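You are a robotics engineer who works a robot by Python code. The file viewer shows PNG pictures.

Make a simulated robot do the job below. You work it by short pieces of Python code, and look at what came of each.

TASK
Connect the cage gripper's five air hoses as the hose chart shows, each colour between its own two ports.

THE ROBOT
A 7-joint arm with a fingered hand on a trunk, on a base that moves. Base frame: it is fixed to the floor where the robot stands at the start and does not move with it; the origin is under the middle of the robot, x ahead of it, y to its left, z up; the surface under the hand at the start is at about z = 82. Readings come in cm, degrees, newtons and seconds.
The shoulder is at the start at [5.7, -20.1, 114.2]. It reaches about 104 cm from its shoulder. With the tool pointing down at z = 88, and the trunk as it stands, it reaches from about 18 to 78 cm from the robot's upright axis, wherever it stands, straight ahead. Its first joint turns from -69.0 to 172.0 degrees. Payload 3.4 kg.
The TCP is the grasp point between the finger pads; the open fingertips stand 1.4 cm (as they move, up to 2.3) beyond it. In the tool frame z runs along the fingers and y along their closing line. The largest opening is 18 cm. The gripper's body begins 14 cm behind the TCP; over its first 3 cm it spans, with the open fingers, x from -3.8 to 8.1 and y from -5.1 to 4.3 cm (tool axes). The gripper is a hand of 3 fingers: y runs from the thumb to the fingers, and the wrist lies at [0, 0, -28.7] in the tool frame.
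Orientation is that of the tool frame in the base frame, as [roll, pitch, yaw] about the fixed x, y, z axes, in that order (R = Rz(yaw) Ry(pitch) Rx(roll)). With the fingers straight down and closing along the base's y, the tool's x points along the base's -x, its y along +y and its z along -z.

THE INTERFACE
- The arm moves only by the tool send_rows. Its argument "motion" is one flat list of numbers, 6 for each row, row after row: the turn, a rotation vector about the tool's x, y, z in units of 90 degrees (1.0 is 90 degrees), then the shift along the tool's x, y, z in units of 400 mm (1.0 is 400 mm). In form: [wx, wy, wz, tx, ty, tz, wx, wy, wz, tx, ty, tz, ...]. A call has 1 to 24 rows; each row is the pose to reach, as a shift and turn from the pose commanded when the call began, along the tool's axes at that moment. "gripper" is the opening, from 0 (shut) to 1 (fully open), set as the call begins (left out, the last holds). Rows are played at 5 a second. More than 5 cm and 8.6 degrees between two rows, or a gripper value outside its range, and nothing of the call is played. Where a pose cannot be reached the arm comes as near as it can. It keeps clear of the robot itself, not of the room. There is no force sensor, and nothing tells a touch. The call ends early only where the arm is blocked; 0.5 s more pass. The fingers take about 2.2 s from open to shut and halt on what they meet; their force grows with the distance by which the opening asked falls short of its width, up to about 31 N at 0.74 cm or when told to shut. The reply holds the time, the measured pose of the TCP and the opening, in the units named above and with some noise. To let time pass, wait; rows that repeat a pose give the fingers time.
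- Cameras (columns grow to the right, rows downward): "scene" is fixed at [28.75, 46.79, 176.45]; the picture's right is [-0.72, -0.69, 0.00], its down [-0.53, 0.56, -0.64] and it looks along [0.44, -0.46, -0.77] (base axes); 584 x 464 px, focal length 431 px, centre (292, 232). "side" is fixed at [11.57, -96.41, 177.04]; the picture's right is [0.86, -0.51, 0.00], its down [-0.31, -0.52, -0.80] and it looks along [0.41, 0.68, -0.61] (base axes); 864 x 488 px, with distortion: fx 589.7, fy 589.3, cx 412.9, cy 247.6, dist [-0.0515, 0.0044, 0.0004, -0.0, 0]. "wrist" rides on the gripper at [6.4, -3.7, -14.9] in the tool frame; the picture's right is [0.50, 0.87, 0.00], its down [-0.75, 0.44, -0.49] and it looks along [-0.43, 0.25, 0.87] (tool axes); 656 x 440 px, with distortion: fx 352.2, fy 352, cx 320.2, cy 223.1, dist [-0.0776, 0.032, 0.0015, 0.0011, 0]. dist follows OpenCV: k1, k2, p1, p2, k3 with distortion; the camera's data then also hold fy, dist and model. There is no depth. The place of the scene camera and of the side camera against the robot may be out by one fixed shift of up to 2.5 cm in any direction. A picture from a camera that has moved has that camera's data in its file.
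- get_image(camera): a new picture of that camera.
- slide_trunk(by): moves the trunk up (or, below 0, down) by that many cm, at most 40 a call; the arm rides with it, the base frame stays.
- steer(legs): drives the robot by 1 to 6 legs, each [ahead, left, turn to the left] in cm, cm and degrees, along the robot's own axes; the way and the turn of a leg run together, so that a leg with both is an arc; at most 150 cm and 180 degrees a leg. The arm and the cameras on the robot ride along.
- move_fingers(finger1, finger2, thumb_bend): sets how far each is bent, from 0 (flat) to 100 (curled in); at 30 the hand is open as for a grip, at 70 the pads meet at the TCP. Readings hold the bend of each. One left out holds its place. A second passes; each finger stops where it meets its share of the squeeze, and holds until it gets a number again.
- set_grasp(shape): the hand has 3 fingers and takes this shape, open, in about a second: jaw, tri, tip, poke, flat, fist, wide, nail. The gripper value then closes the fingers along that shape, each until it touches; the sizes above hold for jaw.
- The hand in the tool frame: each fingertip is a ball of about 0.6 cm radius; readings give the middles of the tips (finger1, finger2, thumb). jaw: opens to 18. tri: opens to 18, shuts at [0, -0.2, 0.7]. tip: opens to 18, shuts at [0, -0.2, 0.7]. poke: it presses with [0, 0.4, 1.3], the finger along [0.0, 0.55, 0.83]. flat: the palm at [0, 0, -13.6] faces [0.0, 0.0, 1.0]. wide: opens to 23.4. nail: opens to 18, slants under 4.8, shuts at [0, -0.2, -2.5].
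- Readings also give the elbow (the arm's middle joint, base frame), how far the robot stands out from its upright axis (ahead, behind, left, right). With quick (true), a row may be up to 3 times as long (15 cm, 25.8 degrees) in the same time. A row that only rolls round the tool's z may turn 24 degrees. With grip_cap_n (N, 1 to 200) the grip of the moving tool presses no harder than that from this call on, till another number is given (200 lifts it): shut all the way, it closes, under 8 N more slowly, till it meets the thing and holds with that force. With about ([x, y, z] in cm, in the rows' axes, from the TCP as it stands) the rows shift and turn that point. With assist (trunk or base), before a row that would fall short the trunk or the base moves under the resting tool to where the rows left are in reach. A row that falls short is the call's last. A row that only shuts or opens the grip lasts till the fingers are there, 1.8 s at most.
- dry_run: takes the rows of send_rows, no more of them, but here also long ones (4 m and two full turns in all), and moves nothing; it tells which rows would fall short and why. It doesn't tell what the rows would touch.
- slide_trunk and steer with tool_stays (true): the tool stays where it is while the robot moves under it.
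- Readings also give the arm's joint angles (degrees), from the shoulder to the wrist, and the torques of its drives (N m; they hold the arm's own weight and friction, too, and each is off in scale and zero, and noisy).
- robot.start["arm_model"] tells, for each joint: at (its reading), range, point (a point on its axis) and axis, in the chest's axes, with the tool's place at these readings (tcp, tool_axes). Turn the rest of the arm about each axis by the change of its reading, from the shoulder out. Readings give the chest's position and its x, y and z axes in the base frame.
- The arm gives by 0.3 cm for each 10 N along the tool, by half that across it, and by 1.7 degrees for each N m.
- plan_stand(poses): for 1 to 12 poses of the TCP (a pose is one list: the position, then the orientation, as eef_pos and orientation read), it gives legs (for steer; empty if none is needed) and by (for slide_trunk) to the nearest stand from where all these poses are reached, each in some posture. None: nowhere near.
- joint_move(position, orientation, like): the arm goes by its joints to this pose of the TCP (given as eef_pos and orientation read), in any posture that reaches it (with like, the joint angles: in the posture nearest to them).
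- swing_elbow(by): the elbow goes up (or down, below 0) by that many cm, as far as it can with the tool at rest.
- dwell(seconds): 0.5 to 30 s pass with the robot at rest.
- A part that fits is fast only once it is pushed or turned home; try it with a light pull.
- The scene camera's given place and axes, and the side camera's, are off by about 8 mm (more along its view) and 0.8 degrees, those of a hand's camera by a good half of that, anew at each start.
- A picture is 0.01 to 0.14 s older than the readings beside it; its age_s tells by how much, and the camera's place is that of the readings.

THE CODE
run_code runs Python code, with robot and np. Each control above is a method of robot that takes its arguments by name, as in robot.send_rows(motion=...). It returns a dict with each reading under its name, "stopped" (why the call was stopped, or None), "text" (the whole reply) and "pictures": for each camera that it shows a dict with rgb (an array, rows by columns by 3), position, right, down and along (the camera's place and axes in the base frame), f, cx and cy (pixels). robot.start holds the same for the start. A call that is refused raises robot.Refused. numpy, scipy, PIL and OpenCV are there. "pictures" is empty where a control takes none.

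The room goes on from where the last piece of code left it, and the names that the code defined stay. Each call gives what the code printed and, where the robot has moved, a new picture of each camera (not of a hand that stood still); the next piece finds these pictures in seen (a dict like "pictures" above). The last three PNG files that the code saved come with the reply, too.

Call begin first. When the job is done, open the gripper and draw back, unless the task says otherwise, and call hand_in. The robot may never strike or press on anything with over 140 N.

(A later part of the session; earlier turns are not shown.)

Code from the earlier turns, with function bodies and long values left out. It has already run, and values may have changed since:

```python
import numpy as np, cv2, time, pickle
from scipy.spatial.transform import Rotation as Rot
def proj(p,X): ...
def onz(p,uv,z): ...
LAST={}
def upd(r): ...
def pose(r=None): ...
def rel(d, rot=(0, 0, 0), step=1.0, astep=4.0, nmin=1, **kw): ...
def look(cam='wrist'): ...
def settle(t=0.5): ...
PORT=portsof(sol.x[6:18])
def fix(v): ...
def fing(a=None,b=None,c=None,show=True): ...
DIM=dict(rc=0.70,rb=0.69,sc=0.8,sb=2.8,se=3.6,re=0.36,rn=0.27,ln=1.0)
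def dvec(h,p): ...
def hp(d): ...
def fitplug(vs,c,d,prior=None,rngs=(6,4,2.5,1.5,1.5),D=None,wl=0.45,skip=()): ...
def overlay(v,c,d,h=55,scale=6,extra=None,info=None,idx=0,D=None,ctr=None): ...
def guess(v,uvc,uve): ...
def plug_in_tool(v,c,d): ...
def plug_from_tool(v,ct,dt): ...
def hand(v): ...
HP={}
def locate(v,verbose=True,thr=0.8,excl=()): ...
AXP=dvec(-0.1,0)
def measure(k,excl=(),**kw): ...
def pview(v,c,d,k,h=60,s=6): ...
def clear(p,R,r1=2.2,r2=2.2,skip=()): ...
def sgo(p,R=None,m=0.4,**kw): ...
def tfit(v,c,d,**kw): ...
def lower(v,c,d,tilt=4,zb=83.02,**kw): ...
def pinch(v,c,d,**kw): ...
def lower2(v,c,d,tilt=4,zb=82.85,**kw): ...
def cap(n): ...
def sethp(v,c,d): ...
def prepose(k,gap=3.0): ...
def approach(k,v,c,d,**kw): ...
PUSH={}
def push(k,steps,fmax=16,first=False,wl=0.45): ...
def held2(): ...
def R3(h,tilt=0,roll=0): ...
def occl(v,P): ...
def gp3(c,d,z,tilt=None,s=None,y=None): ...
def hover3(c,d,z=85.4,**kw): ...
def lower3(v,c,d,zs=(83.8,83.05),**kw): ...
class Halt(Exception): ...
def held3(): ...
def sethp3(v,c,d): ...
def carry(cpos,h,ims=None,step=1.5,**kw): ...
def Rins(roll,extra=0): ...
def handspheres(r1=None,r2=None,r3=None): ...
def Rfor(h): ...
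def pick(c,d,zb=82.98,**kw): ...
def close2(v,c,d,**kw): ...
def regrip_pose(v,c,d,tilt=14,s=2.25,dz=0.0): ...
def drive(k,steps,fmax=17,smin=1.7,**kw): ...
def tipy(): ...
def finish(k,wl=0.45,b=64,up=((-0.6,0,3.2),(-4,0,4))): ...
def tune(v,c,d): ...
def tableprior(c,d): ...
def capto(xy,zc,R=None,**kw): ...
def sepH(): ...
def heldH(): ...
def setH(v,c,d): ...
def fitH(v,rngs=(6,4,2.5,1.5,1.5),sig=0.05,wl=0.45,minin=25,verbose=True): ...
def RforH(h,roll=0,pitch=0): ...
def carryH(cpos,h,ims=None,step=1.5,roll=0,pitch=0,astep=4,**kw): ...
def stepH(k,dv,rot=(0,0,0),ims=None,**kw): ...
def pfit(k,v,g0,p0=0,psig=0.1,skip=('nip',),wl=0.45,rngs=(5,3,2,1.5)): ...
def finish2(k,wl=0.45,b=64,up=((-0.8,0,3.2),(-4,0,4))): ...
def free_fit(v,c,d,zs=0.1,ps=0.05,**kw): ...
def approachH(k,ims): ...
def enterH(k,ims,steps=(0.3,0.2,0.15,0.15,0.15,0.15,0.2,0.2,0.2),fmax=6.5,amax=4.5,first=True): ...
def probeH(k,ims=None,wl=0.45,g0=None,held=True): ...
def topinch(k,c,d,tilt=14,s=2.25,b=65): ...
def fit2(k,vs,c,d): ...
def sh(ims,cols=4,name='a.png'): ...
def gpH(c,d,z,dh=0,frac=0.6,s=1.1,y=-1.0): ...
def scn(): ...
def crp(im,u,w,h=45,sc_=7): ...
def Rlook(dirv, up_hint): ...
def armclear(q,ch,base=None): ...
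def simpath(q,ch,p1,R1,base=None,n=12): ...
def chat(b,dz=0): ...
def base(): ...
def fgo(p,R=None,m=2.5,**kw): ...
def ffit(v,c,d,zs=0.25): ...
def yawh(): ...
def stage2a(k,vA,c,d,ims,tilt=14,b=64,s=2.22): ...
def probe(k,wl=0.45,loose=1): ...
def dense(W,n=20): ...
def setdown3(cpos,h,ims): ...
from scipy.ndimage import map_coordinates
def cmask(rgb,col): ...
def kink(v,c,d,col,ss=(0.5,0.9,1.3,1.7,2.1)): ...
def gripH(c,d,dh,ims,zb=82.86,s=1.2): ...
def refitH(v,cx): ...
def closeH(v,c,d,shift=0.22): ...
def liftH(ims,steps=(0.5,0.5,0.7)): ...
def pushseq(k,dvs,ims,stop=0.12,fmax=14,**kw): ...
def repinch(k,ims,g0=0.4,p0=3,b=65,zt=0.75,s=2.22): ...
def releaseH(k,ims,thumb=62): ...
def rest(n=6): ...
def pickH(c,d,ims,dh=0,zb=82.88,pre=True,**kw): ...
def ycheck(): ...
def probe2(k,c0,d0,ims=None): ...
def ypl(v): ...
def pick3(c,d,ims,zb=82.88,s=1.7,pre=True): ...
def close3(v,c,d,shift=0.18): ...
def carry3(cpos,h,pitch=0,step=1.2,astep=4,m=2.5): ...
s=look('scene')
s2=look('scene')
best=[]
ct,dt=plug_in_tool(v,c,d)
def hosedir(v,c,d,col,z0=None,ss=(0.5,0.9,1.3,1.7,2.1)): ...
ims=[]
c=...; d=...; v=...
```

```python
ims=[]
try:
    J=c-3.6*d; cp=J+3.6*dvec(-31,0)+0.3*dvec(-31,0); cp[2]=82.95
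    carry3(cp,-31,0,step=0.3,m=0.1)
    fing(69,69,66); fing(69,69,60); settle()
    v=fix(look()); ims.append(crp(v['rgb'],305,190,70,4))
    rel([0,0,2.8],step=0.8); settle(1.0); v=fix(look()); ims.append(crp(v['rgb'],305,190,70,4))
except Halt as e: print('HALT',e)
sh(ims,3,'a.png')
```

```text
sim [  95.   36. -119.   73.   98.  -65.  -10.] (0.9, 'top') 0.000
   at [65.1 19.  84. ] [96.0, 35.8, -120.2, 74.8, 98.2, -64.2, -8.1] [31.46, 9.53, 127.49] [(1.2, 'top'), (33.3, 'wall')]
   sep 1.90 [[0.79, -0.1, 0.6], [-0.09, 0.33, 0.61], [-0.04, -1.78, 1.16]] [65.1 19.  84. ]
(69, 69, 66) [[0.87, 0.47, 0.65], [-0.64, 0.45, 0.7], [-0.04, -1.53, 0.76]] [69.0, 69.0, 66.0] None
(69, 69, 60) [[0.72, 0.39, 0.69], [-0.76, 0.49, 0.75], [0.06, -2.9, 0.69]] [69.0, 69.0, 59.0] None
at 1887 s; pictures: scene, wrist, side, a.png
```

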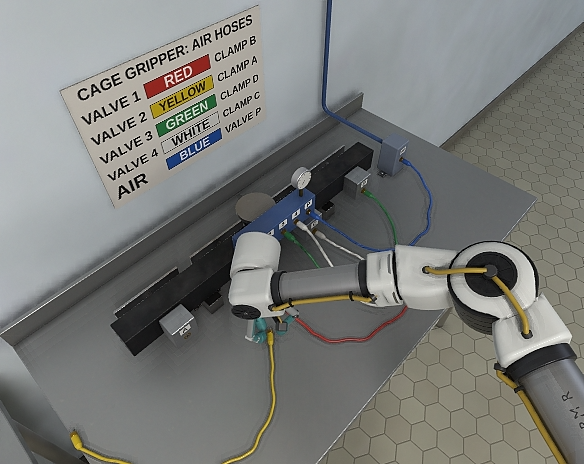

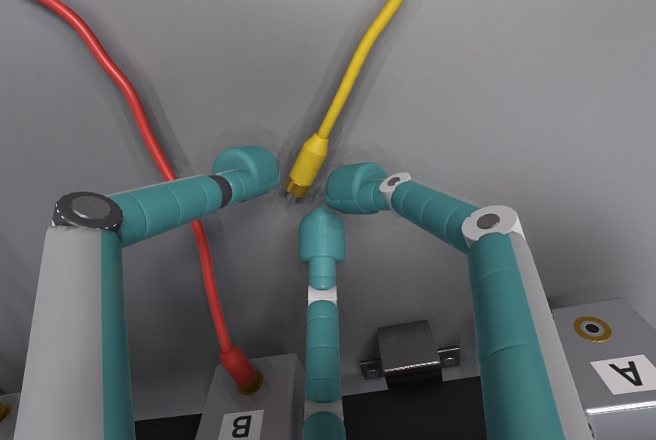

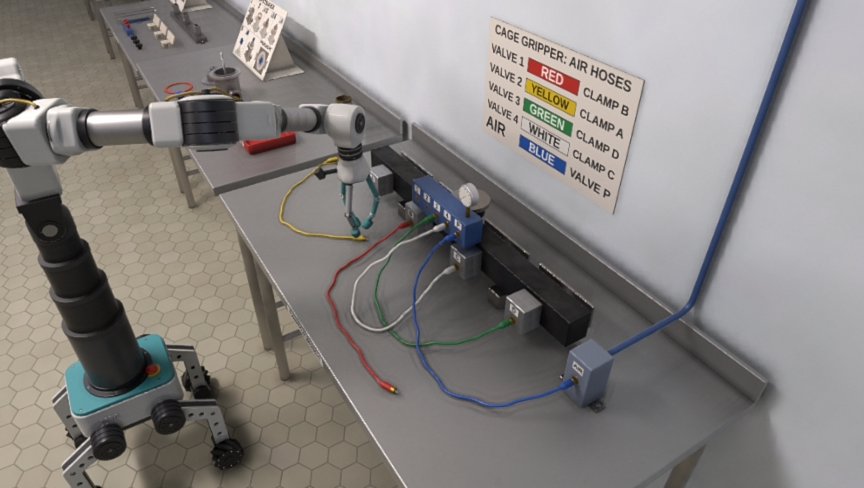

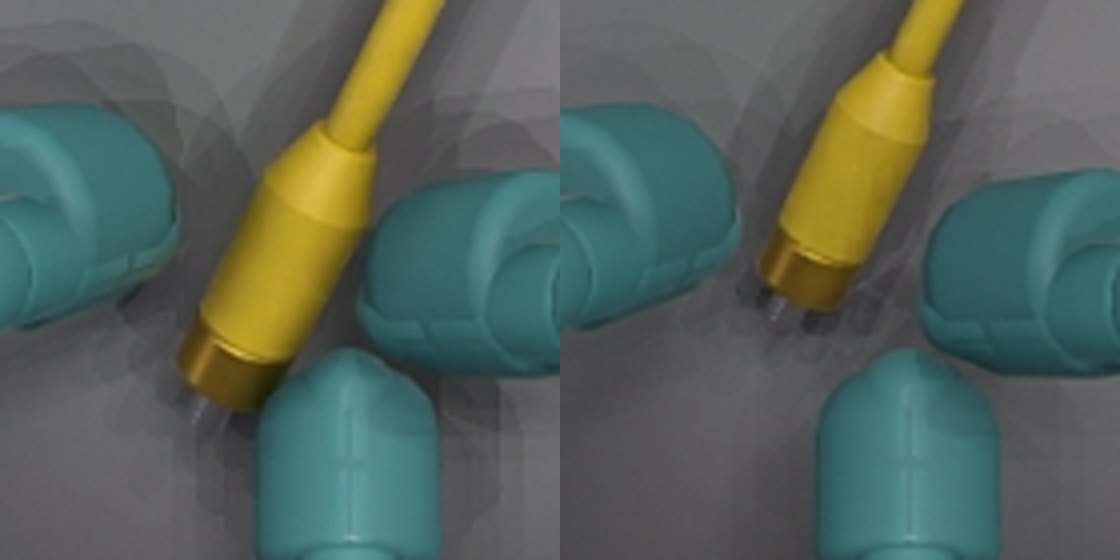

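```python
ims=[]
c,d=guess(v,(294,194),(320,137)); c,d=tfit(v,c,d); dh=kink(v,c,d,'yellow')
rel([-2,0,6],step=1.5)
upd(robot.steer(legs=[[14,-33,0]],tool_stays=True)); print(base(),pose()[0],LAST['stopped'],LAST['joint angles'],LAST['elbow'])
fing(69,69,62)
p,R=gpH(c,d,86.0,0,s=1.15); ok=sgo(p,R,step=1.2); rest(); v=fix(look()); c,d=tfit(v,c,d,rngs=(10,6,4,2.5,1.5,1.5)); dh=kink(v,c,d,'yellow')
sh([overlay(v,c,d,70,4)],1,'a.png')
```

```text
table plug [65.681 17.074 82.639] [-40.477  -0.11 ] inl 55 60
kink -0.0 off0 -0.00 [0. 0. 0. 0. 0.] w [0.57 0.57 0.57 0.57 0.57]
[ 9.78 16.96  0.4 ] [63.03 19.28 92.93] None [104.7, 17.7, -113.6, 107.7, 94.2, -69.9, 42.0] [50.12, -11.92, 134.26]
(69, 69, 62) [[0.72, 0.39, 0.69], [-0.76, 0.49, 0.75], [0.02, -2.37, 0.66]] [69.0, 69.0, 62.0] None
table plug [65.735 17.21  82.651] [-40.512  -0.432] inl 51 55
kink -0.0 off0 -0.00 [0. 0. 0. 0. 0.] w [0.57 0.57 0.57 0.57 0.57]
at 1901 s; pictures: scene, wrist, side, a.png
```

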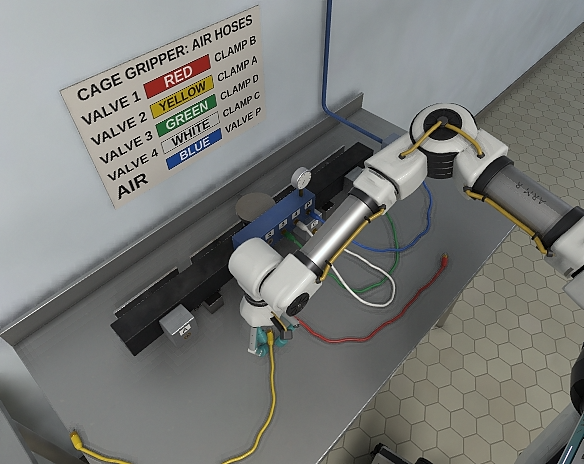

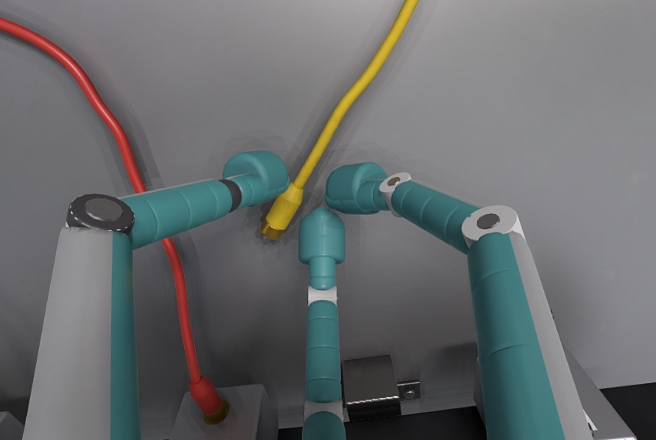

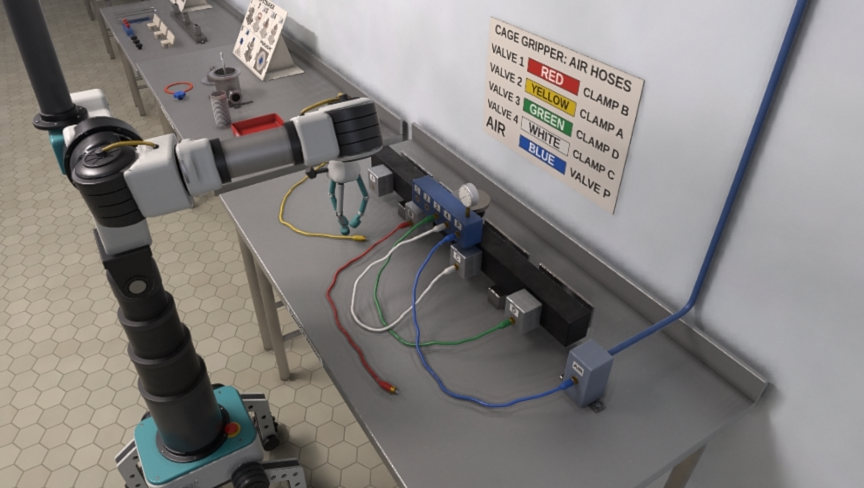

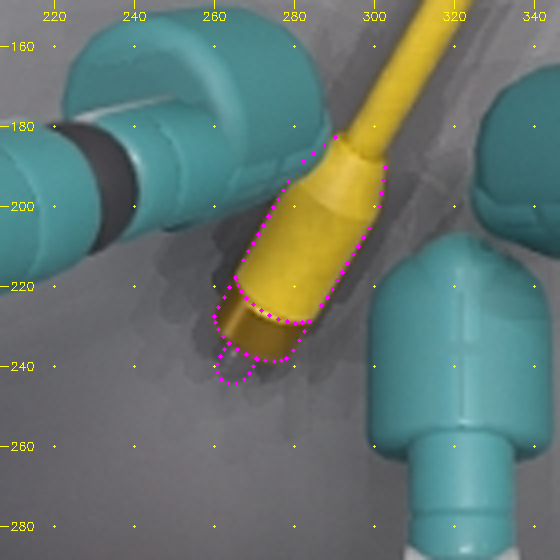

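```python
ims=[]; im2=[]
try:
    v,c,d=pickH(c,d,ims,dh=0,zb=82.84,s=1.15,pre=False)
    tune(v,c,d); DIM.update(rb=0.685,re=0.39); c,d=tfit(v,c,d)
    v,c,d=closeH(v,c,d); ims.append(overlay(v,c,d,70,4))
    v,c,d=liftH(im2)
except Halt as e: print('HALT',e)
sh(ims,3,'a.png'); sh(im2,3,'b.png')
```

```text
clear [(8.71, 'plugB', 26), (8.93, 'clampB', 26), (11.14, 'clampA', 26)]
table plug [65.65  17.047 82.65 ] [-40.563  -0.286] inl 51 56
table plug [65.781 17.078 82.631] [-40.469  -0.141] inl 56 60
  in tool (array([-4.69 , -1.038,  1.761]), array([-1.   ,  0.001,  0.002])) tcp [62.891 20.913 84.396] [21.91, -0.48, 8.81, -0.6] [[0.72, 0.39, 0.69], [-0.76, 0.49, 0.75], [0.02, -2.37, 0.66]]
table plug [65.786 17.135 82.651] [-40.541  -0.032] inl 56 60
  in tool (array([-4.751, -0.947,  0.972]), array([-1.   ,  0.   , -0.001])) tcp [62.792 20.941 83.633] [22.18, 0.13, 8.79, -0.23] [[0.72, 0.39, 0.69], [-0.76, 0.49, 0.75], [0.02, -2.37, 0.66]]
0.665 [65.54 17.26 82.96] [-39.9  -3.2]
0.675 [65.66 17.2  82.81] [-40.2  -1.7]
0.685 [65.77 17.14 82.67] [-40.5  -0.3]
0.695 [65.88 17.09 82.53] [-40.8   1.1]
0.705 [65.98 17.03 82.4 ] [-41.    2.4]
rb 0.685
table plug [65.771 17.143 82.671] [-40.524  -0.1  ] inl 56 60
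(71, 71, 71) [[0.54, 0.5, 0.6], [-0.55, 0.57, 0.76], [-0.02, -1.03, 0.86]] [70.0, 70.0, 69.0] None
[[0.54, 0.5, 0.6], [-0.55, 0.57, 0.76], [-0.02, -1.03, 0.86]] sep 1.56
table plug [65.761 17.275 82.684] [-45.381   0.034] inl 51 55
  grip in tool [-4.67  -0.673  0.87 ] [-0.996 -0.084 -0.001] joint [-1.083 -0.368  0.875]
t 1908.7 in hand c [-4.63 -0.64  1.19] jt [-1.06 -0.37  0.88] yaw/tilt -4.3 5.0 | world [65.62 17.16 82.85] hp [-44.9  -5.1] inl 51 54 sep 1.56
t 1910.4 in hand c [-4.63 -0.68  1.18] jt [-1.06 -0.37  0.87] yaw/tilt -4.8 5.0 | world [65.64 17.26 83.34] hp [-45.3  -5. ] inl 51 55 sep 1.56
t 1913.7 in hand c [-4.63 -0.67  1.17] jt [-1.06 -0.37  0.87] yaw/tilt -4.7 4.7 | world [65.69 17.3  84.04] hp [-45.3  -4.8] inl 51 54 sep 1.56
at 1915 s; pictures: scene, wrist, side, a.png, b.png
```

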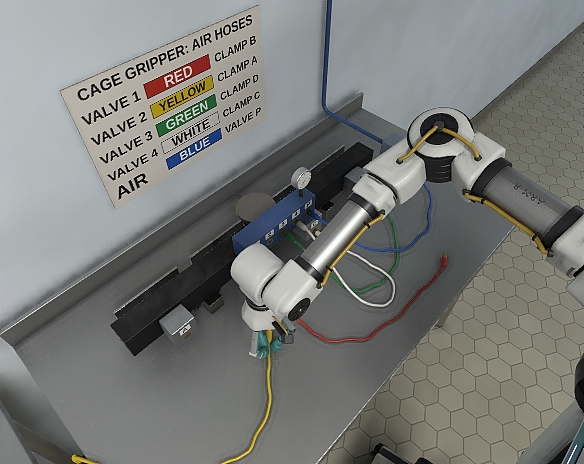

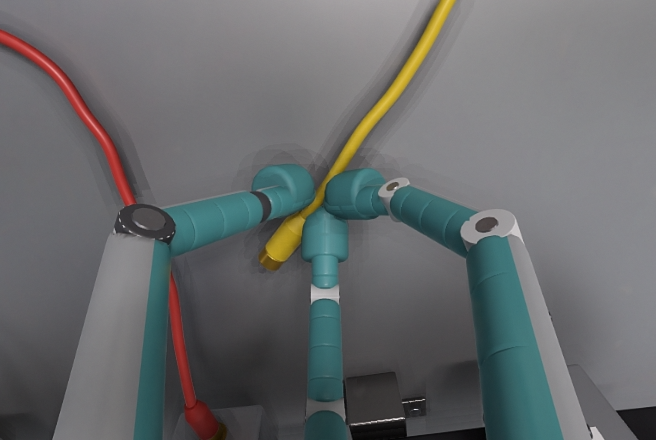

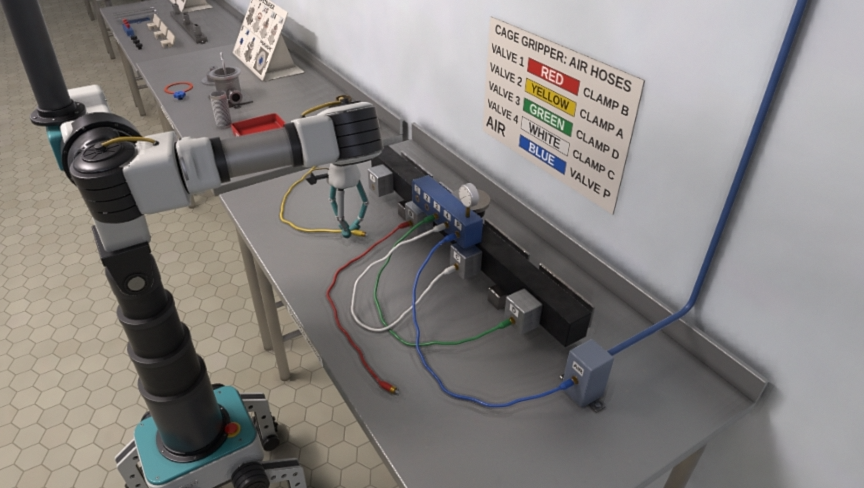

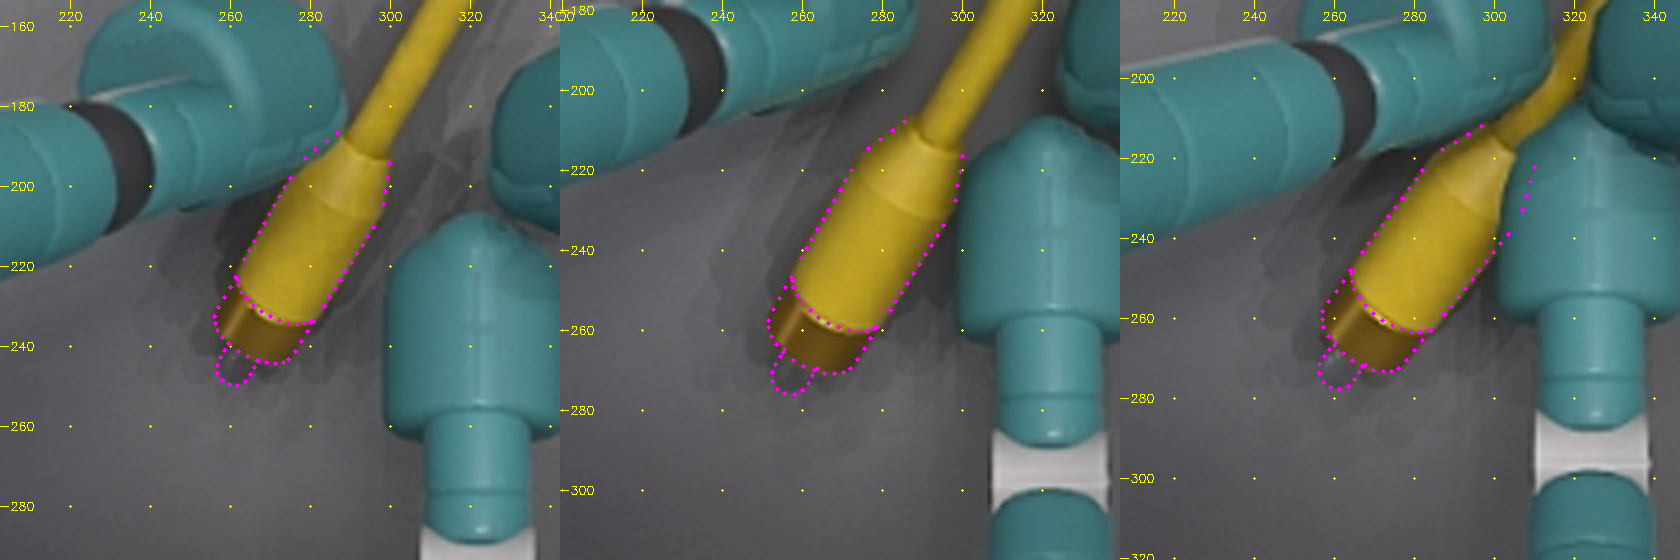

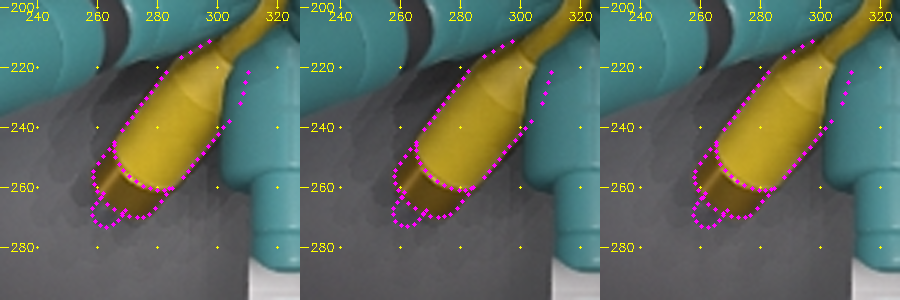

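```python
ims=[]; k='2'
try:
    v,c,d=carryH([67,11,92],-46,ims,step=1.3,pitch=5)
    v,c,d=carryH([68,1,102],-52,ims,step=1.3,pitch=12)
except Halt as e: print('HALT',e)
sh(ims,4,'a.png')
```

```text
t 1918.5 in hand c [-4.64 -0.88  1.12] jt [-1.08 -0.41  0.86] yaw/tilt -7.4 4.2 | world [66.88 10.84 92.14] hp [-48.7   5.7] inl 55 56 sep 1.61
t 1922.1 in hand c [-4.62 -1.08  1.01] jt [-1.08 -0.41  0.84] yaw/tilt -10.6 2.8 | world [ 67.9    1.08 102.05] hp [-55.2  13.2] inl 54 56 sep 1.61
at 1923 s; pictures: scene, wrist, side, a.png
```

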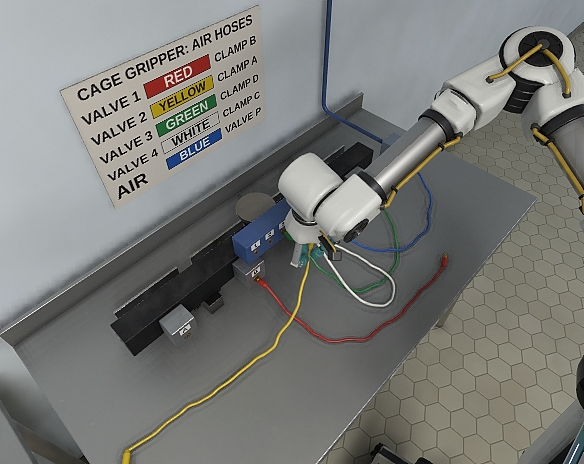

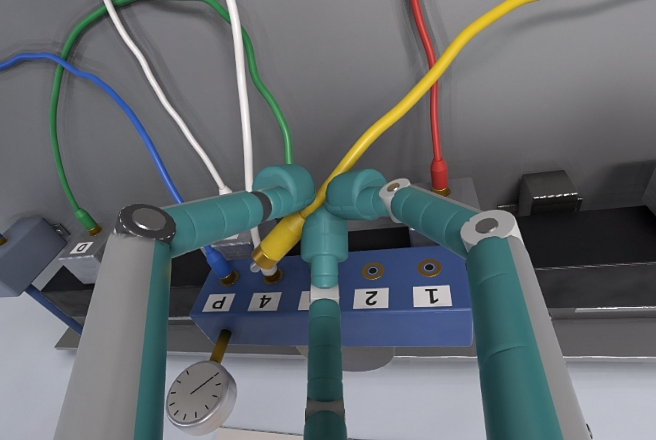

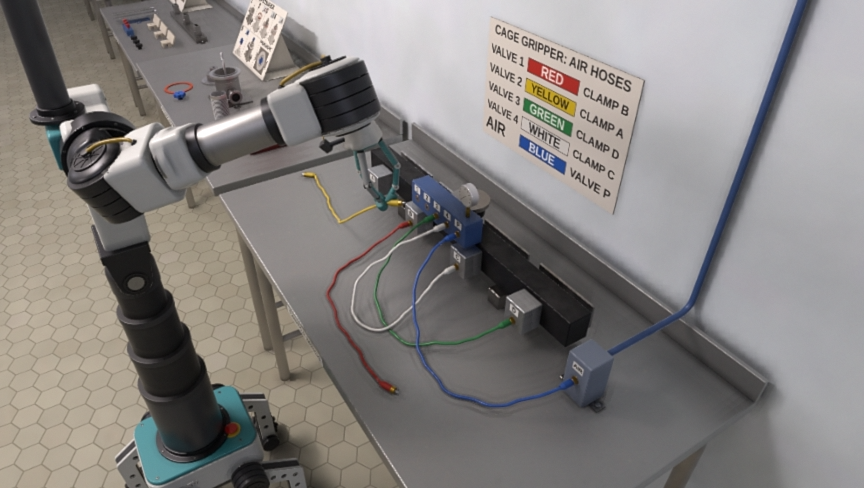

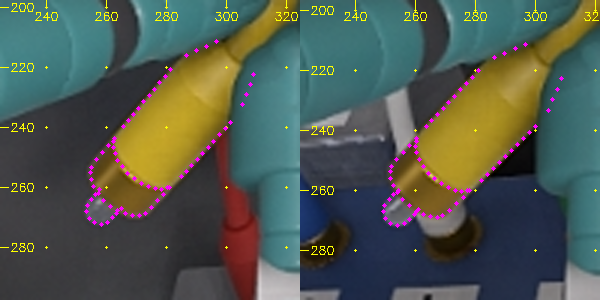

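```python
ims=[]
try:
    v,c,d=carryH([59,-2,102],-70,ims,step=1.3,pitch=12)
    v,c,d=carryH([56,1,100],-50,ims,step=1.2,pitch=10)
    v,c,d=carryH([62,4.5,98],-22,ims,step=1.2,pitch=6)
    v,c,d=carryH([69,5.3,96.5],-5,ims,step=1.0,pitch=2)
except Halt as e: print('HALT',e)
sh(ims,4,'a.png')
```

```text
t 1924.6 in hand c [-4.66 -1.01  1.09] jt [-1.11 -0.43  0.88] yaw/tilt -9.2 3.4 | world [ 59.17  -2.2  101.89] hp [-68.6  11.4] inl 53 57 sep 1.61
t 1926.4 in hand c [-4.7  -1.09  1.15] jt [-1.16 -0.45  0.88] yaw/tilt -10.3 4.3 | world [55.94  0.83 99.83] hp [-51.    9.1] inl 52 56 sep 1.61
t 1929.0 in hand c [-4.71 -1.14  1.14] jt [-1.19 -0.45  0.86] yaw/tilt -11.1 4.4 | world [62.05  4.66 98.08] hp [-22.8   5.7] inl 52 57 sep 1.61
t 1930.9 in hand c [-4.7  -1.24  1.12] jt [-1.18 -0.49  0.86] yaw/tilt -11.9 4.0 | world [68.86  5.16 96.59] hp [-5.7  2.6] inl 50 56 sep 1.61
at 1931 s; pictures: scene, wrist, side, a.png
```

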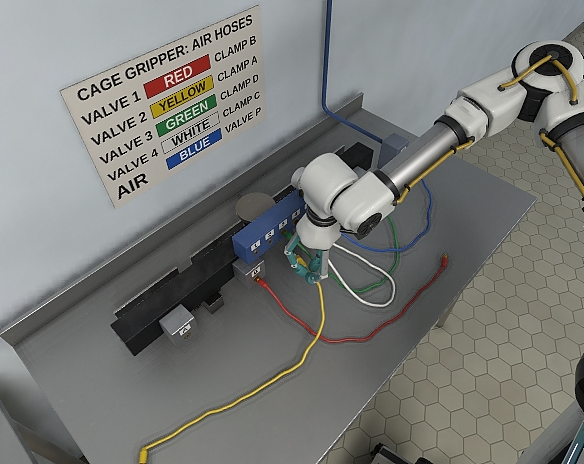

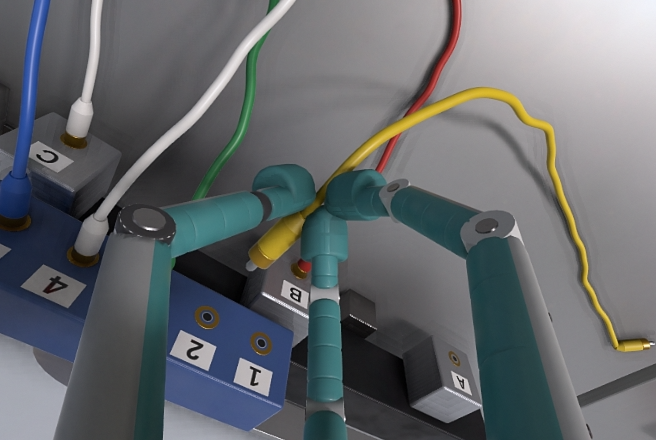

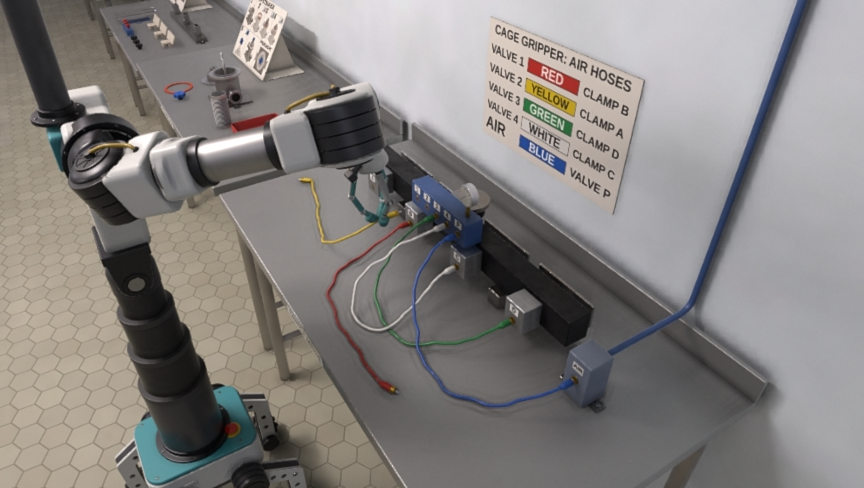

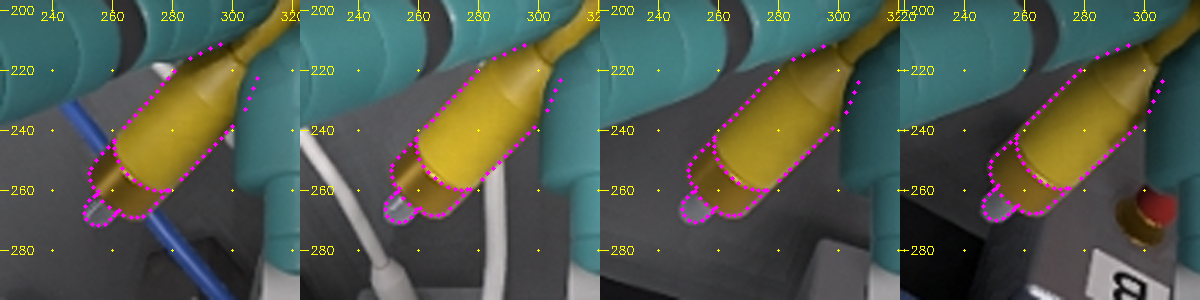

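```python
ims=[]
try:
    v,c,d=carryH([73.6,5.26,95.6],0,ims,step=1.0)
    v,c,d=approachH(k,ims)
except Halt as e: print('HALT',e)
sh(ims[1:],4,'a.png'); print(clear(pose()[0]+[1.4,0,0],pose()[1]))
```

```text
t 1932.7 in hand c [-4.62 -1.25  0.95] jt [-1.1  -0.52  0.84] yaw/tilt -11.8 1.7 | world [73.57  5.21 95.77] hp [0.4 2.3] inl 50 55 sep 1.61
locate ['1', '2'] [ 0.015  0.024 -0.014 -0.007 -0.001  0.012] res [-0.03 -0.06  0.03  0.07]
t 1933.2 in hand c [-4.61 -1.26  0.94] jt [-1.09 -0.52  0.84] yaw/tilt -11.8 1.6 | world [73.56  5.24 95.76] hp [0.5 2.5] inl 50 54 sep 1.61
  port 2 collar gap 3.35 tip off y,z [-0.008  0.268] collar off [-0.015  0.233] hp [0.483 2.502]
  move [ 1.186  0.067 -0.023] rot [ 0.004  2.502 -0.582]
locate ['1', '2'] [ 0.027  0.006 -0.019  0.002 -0.005 -0.017] res [-0.08  0.    0.07  0.  ]
t 1934.8 in hand c [-4.65 -1.22  1.03] jt [-1.12 -0.52  0.85] yaw/tilt -11.3 2.8 | world [74.76  5.29 95.5 ] hp [ 0.2 -1.2] inl 50 53 sep 1.61
  port 2 collar gap 2.16 tip off y,z [ 0.038 -0.042] collar off [ 0.035 -0.025] hp [ 0.161 -1.233]
  move [ 0.609 -0.036  0.042] rot [0. 0. 0.]
locate ['2'] [-0.021 -0.041 -0.031 -0.021  0.019 -0.011] res [-0.01 -0.02]
t 1935.9 in hand c [-4.69 -1.22  1.12] jt [-1.17 -0.52  0.86] yaw/tilt -11.3 4.1 | world [75.46  5.22 95.4 ] hp [ 0.1 -2.5] inl 50 54 sep 1.61
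  port 2 collar gap 1.45 tip off y,z [-0.033 -0.164] collar off [-0.035 -0.129] hp [ 0.146 -2.497]
  move [0.005 0.034 0.164] rot [0. 0. 0.]
locate ['2'] [ 0.012 -0.094 -0.018 -0.037  0.001 -0.029] res [-0.02 -0.02]
t 1937.0 in hand c [-4.7  -1.22  1.13] jt [-1.18 -0.52  0.87] yaw/tilt -11.2 4.2 | world [75.44  5.24 95.61] hp [ 0.2 -2.6] inl 50 56 sep 1.61
  port 2 collar gap 1.47 tip off y,z [-0.013  0.045] collar off [-0.017  0.081] hp [ 0.246 -2.577]
[(0.71, 'plug3', 35), (1.39, 'valve', 21), (4.12, 'clampB', 17)]
at 1937 s; pictures: scene, wrist, side, a.png
```

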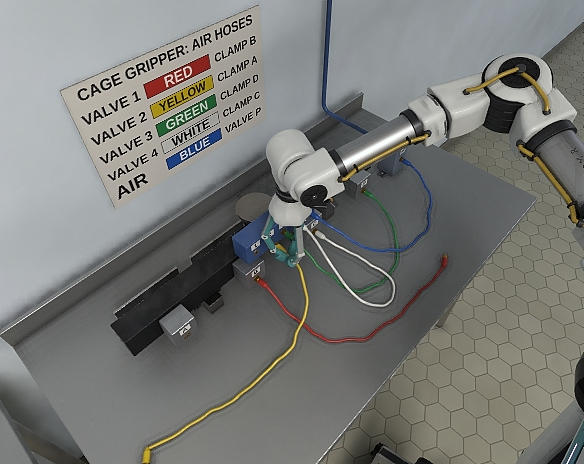

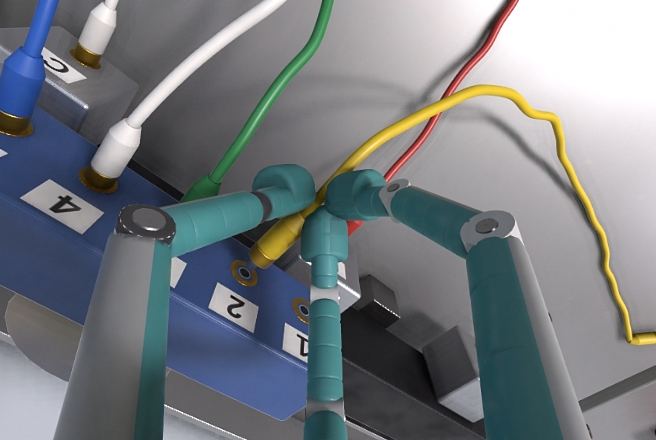

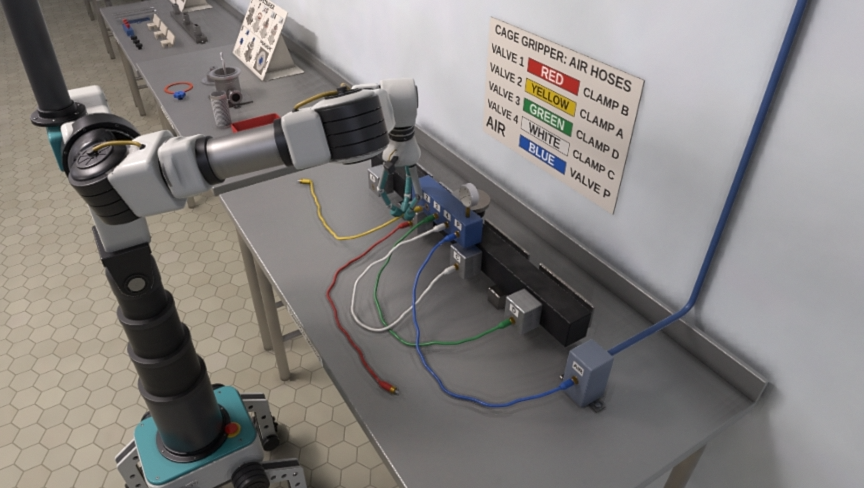

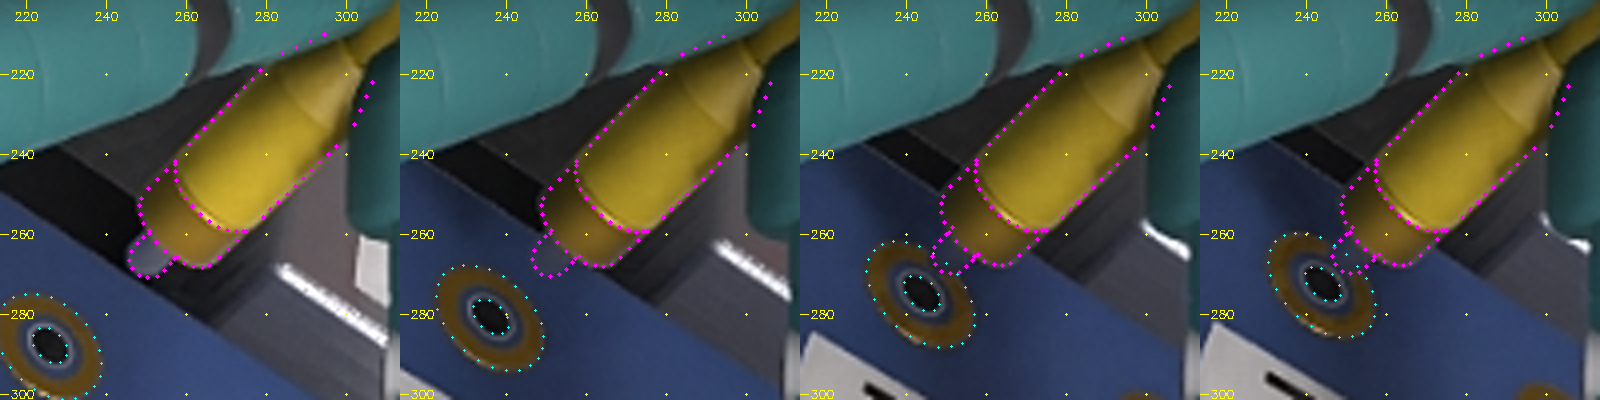

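```python
ims=[]
try:
    t,Rh=hand(v); rv=np.array([0,-1.6,0]); dR=Rot.from_rotvec(rv,degrees=True).as_matrix(); tip=c+0.8*d
    rel((tip-dR@(tip-t))-t+[0,0.01,-0.03],rv,step=0.3,astep=1); settle(); v,c,d=measure(k); ims.append(pview(v,c,d,k,45,4))
    e=(c+0.8*d-PORT[k])[1:]
    if np.abs(e).max()>0.08: rel([0,-e[0]*0.7,-e[1]*0.7],step=0.2); settle(); v,c,d=measure(k)
    v,c,d=enterH(k,ims,steps=(0.3,0.2,0.15,0.15,0.15,0.15),fmax=4.0,amax=5)
except Halt as e: print('HALT',e)
sh(ims[-6:],3,'a.png')
```

```text
locate ['2'] [ 0.01   0.01   0.012  0.006 -0.008  0.002] res [0.   0.01]
t 1938.2 in hand c [-4.7  -1.21  1.13] jt [-1.18 -0.52  0.86] yaw/tilt -11.0 4.2 | world [75.47  5.29 95.54] hp [ 0.3 -1.1] inl 51 58 sep 1.61
  port 2 collar gap 1.45 tip off y,z [ 0.04 -0.  ] collar off [0.036 0.016] hp [ 0.274 -1.146]
gap 1.13 off [ 0.18 -0.12] hp [ 0.6 -1.9] F [ 0.3 -0.3 -0. ] | c [-4.72 -1.19  1.17] jt [-1.2  -0.52  0.86] tips [ 0.48  0.6   0.66 -0.55  0.57  0.76 -0.02 -1.03  0.86] tcp [70.87  5.67 96.32]
gap 0.88 off [ 0.23 -0.17] hp [ 0.5 -2.4] F [ 0.2 -0.1 -0.1] | c [-4.73 -1.19  1.2 ] jt [-1.21 -0.52  0.86] tips [ 0.48  0.6   0.66 -0.55  0.57  0.76 -0.02 -1.03  0.86] tcp [71.11  5.71 96.3 ]
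gap 0.64 off [ 0.11 -0.2 ] hp [ 0.5 -2.2] F [ 0.  -0.4  0.5] | c [-4.73 -1.19  1.19] jt [-1.2  -0.52  0.86] tips [ 0.48  0.6   0.66 -0.55  0.57  0.76 -0.02 -1.03  0.86] tcp [71.36  5.6  96.26]
gap 0.73 off [ 0.06 -0.08] hp [-0.4 -2. ] F [ 1.2 -0.3  0.4] | c [-4.66 -1.25  1.17] jt [-1.15 -0.52  0.85] tips [ 0.48  0.6   0.66 -0.55  0.57  0.76 -0.02 -1.03  0.86] tcp [71.31  5.61 96.36]
gap 0.72 off [ 0.01 -0.04] hp [-0.6 -1.3] F [ 3.8 -0.3  0.5] | c [-4.6  -1.22  1.11] jt [-1.09 -0.47  0.85] tips [ 0.48  0.6   0.66 -0.55  0.57  0.76 -0.02 -1.03  0.86] tcp [71.4   5.53 96.37]
gap 0.64 off [ 0.1  -0.07] hp [-0.8 -0.3] F [ 5.3 -0.2  1.2] | c [-4.58 -1.19  1.06] jt [-1.07 -0.43  0.86] tips [ 0.48  0.6   0.66 -0.55  0.57  0.76 -0.02 -1.03  0.86] tcp [71.5   5.61 96.28]
at 1945 s; pictures: scene, wrist, side, a.png
```

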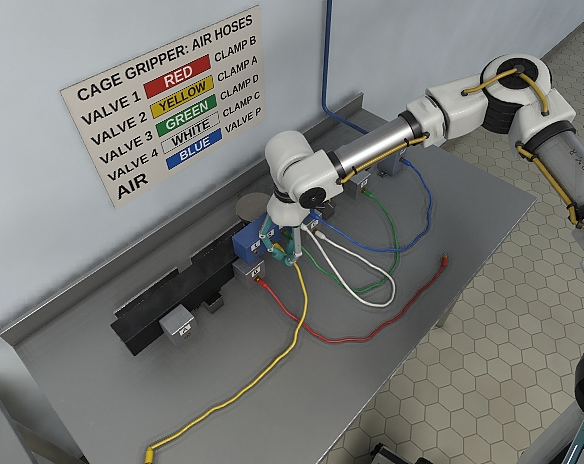

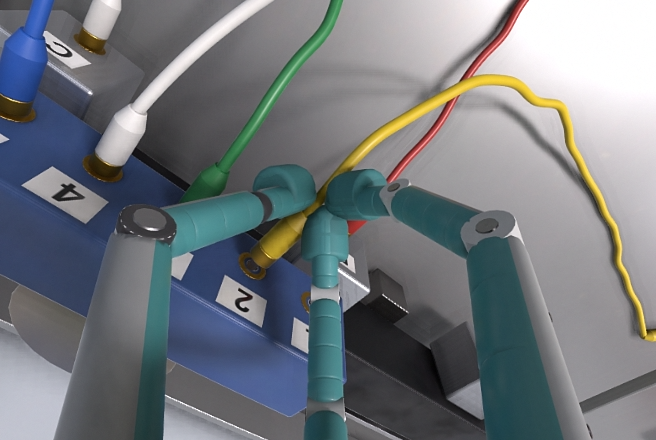

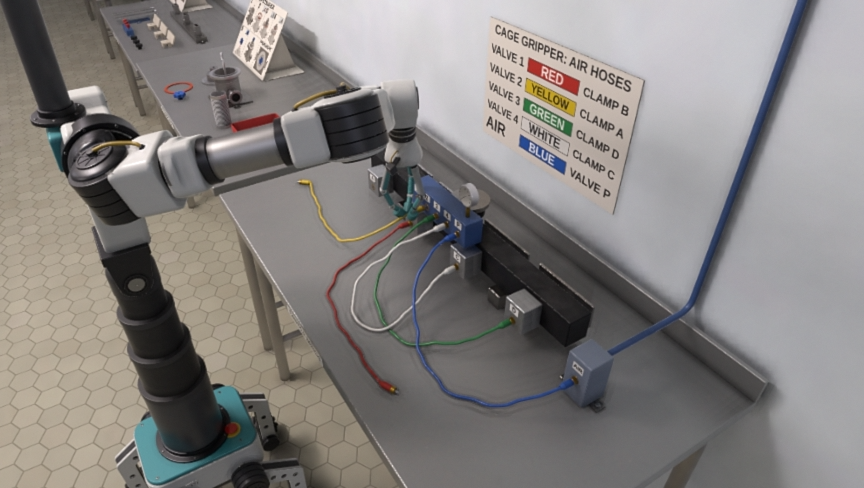

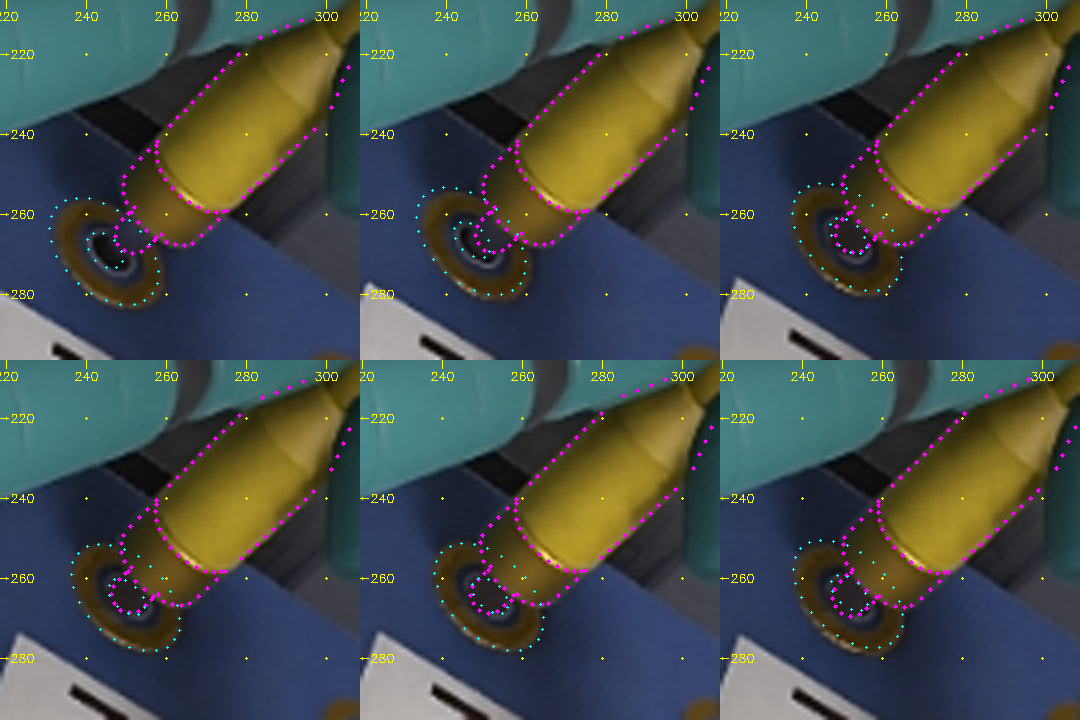

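```python
def deepenH(k,ims,steps=(0.14,0.14,0.12,0.12,0.12),fmax=7.8):
    Fp=PUSH['F']; low=0
    for dx in steps:
        rel([dx,0,0],step=0.25); settle(); v,c,d=probeH(k,ims)
        if PUSH['F']>fmax or PUSH['F']<Fp-0.3 or np.abs(hp(d)).max()>4.0: break
        Fp=PUSH['F']
    return v,c,d
ims=[]
try: v,c,d=deepenH(k,ims)
except Halt as e: print('HALT',e)
sh(ims[-6:],3,'a.png')
```

```text
gap 0.42 off [0.03 0.  ] hp [-1.7 -0.3] inl 30 32 F [-0.1 -0.2  0.4] | c [-4.51 -1.13  1.08] jt [-1.   -0.32  0.87] tips [ 0.54  0.15  0.58 -0.47  0.47  0.62  0.05 -0.9   0.8 ] sep 1.21 tcp [71.8   5.49 96.36]
at 1946 s; pictures: scene, wrist, side, a.png
```

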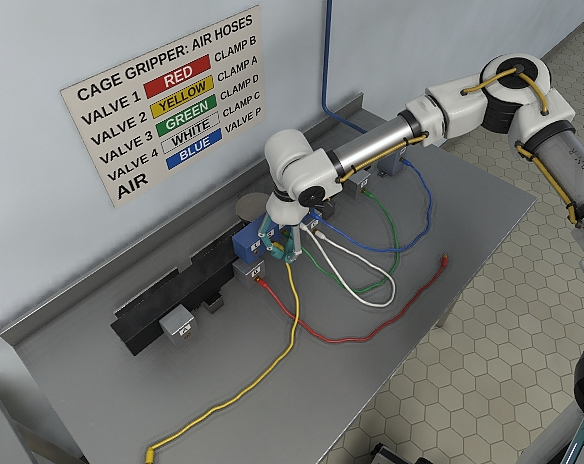

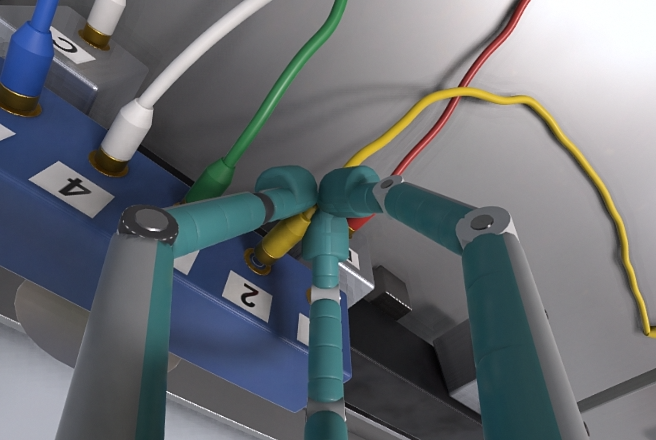

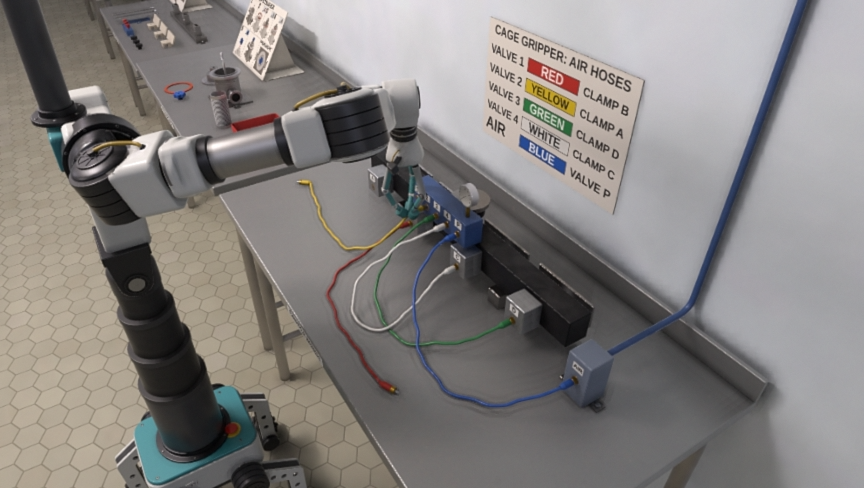

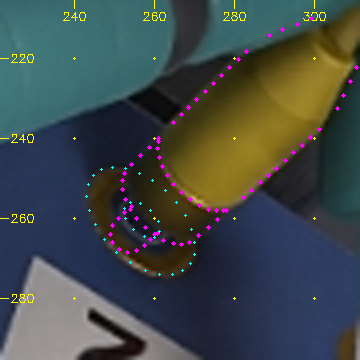

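```python
ims=[]
try:
    rel([-0.2,0.05,0.8],step=0.4); fing(69,69,65,show=False); rel([-1.5,0,2.3],step=1.0); settle(); v,c,d=probeH(k,ims,held=False,g0=0.6); vA=v
    c2,d2=pfit(k,v,0.6,7); ims.append(pview(v,c2,d2,k,45,4))
except Halt as e: print('HALT',e)
sh(ims[-6:],3,'a.png')
```

```text
gap 0.23 off [-0.1  -0.02] hp [4.2 5.2] inl 10 14 F [ 0.5 -0.  -1. ] | c [-6.12 -1.8   4.25] jt [-2.55 -1.35  4.38] tips [ 0.81  0.34  0.8  -0.7   0.52  0.83  0.04 -1.68  0.78] sep 2.11 tcp [70.12  5.65 99.42]
gap 0.49 off [-0.03 -0.25] hp [ 0.7 29.7] inl 23 32 c [-5.86 -1.68  4.46] at y=.62 [ 7.02  0.62 11.03]
at 1950 s; pictures: scene, wrist, side, a.png
```

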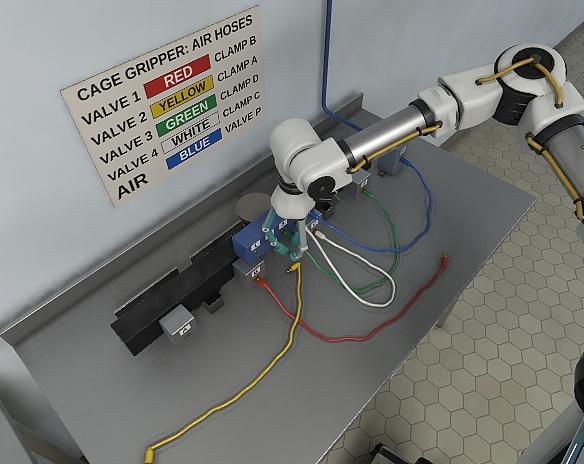

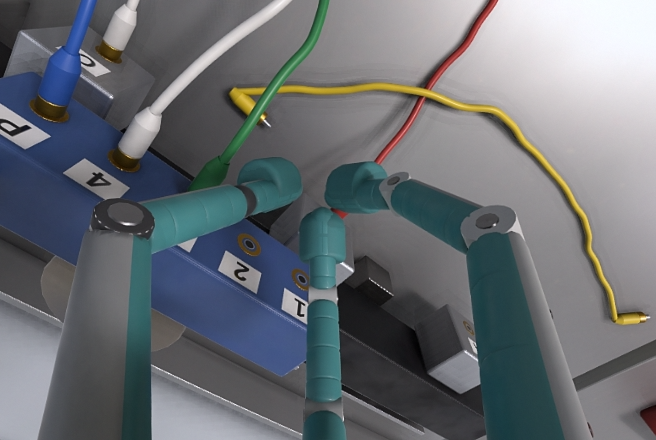

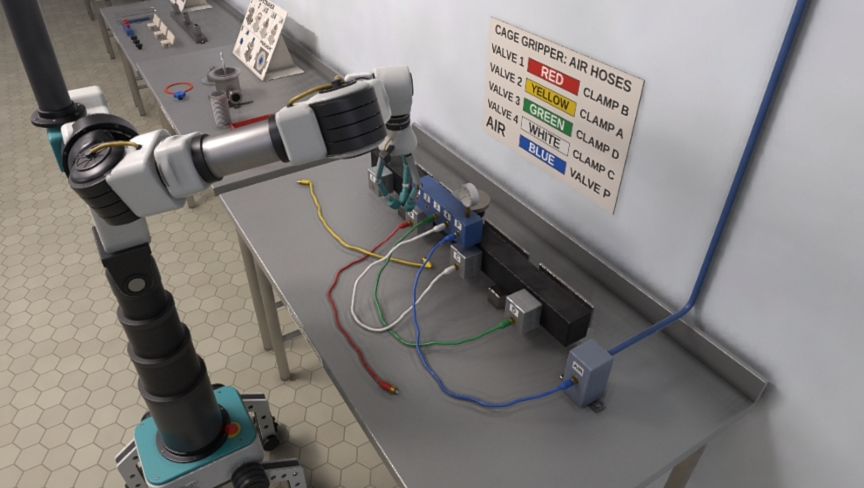

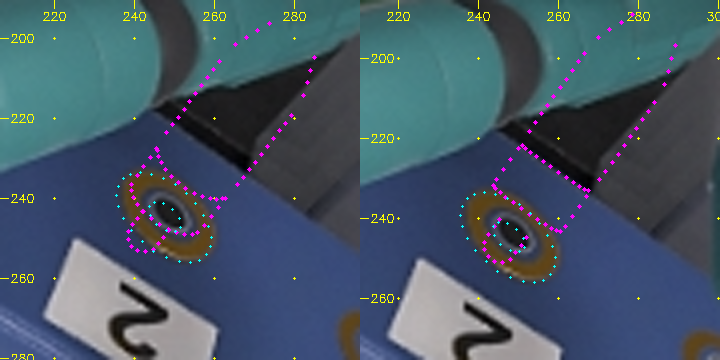

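```python
def toseat(k,tilt=2):
    R=R3(0,tilt); J=PORT[k]-AXP*3.6; p=J-R@np.array([-1.2,-1.0,0.87])
    return p,R
fing(69,69,62,show=False)
p,R=toseat('B'); print(p,clear(p+[0.7,0,0],R))
ok=sgo([66,11,99],R,step=1.5) and sgo(p+[-1.0,0,3],R,step=1.2); rest()
v=locate(fix(look())); c,d=pfit('B',v,0.0,2); sh([pview(v,c,d,'B',70,4)],1,'a.png')
```

```text
[71.101 12.26  88.342] [(-0.09, 'clampB', 22), (0.1, 'plugB', 17), (1.78, 'valve', 27)]
locate ['1'] [-0.026  0.044 -0.029  0.011  0.018  0.017] res [ 0.01 -0.  ]
gap -0.32 off [-0.01  0.14] hp [-2.5 18. ] inl 50 59 c [-5.97 -1.08  3.87] at y=.62 [31.2   0.62 14.48]
at 1955 s; pictures: scene, wrist, side, a.png
```

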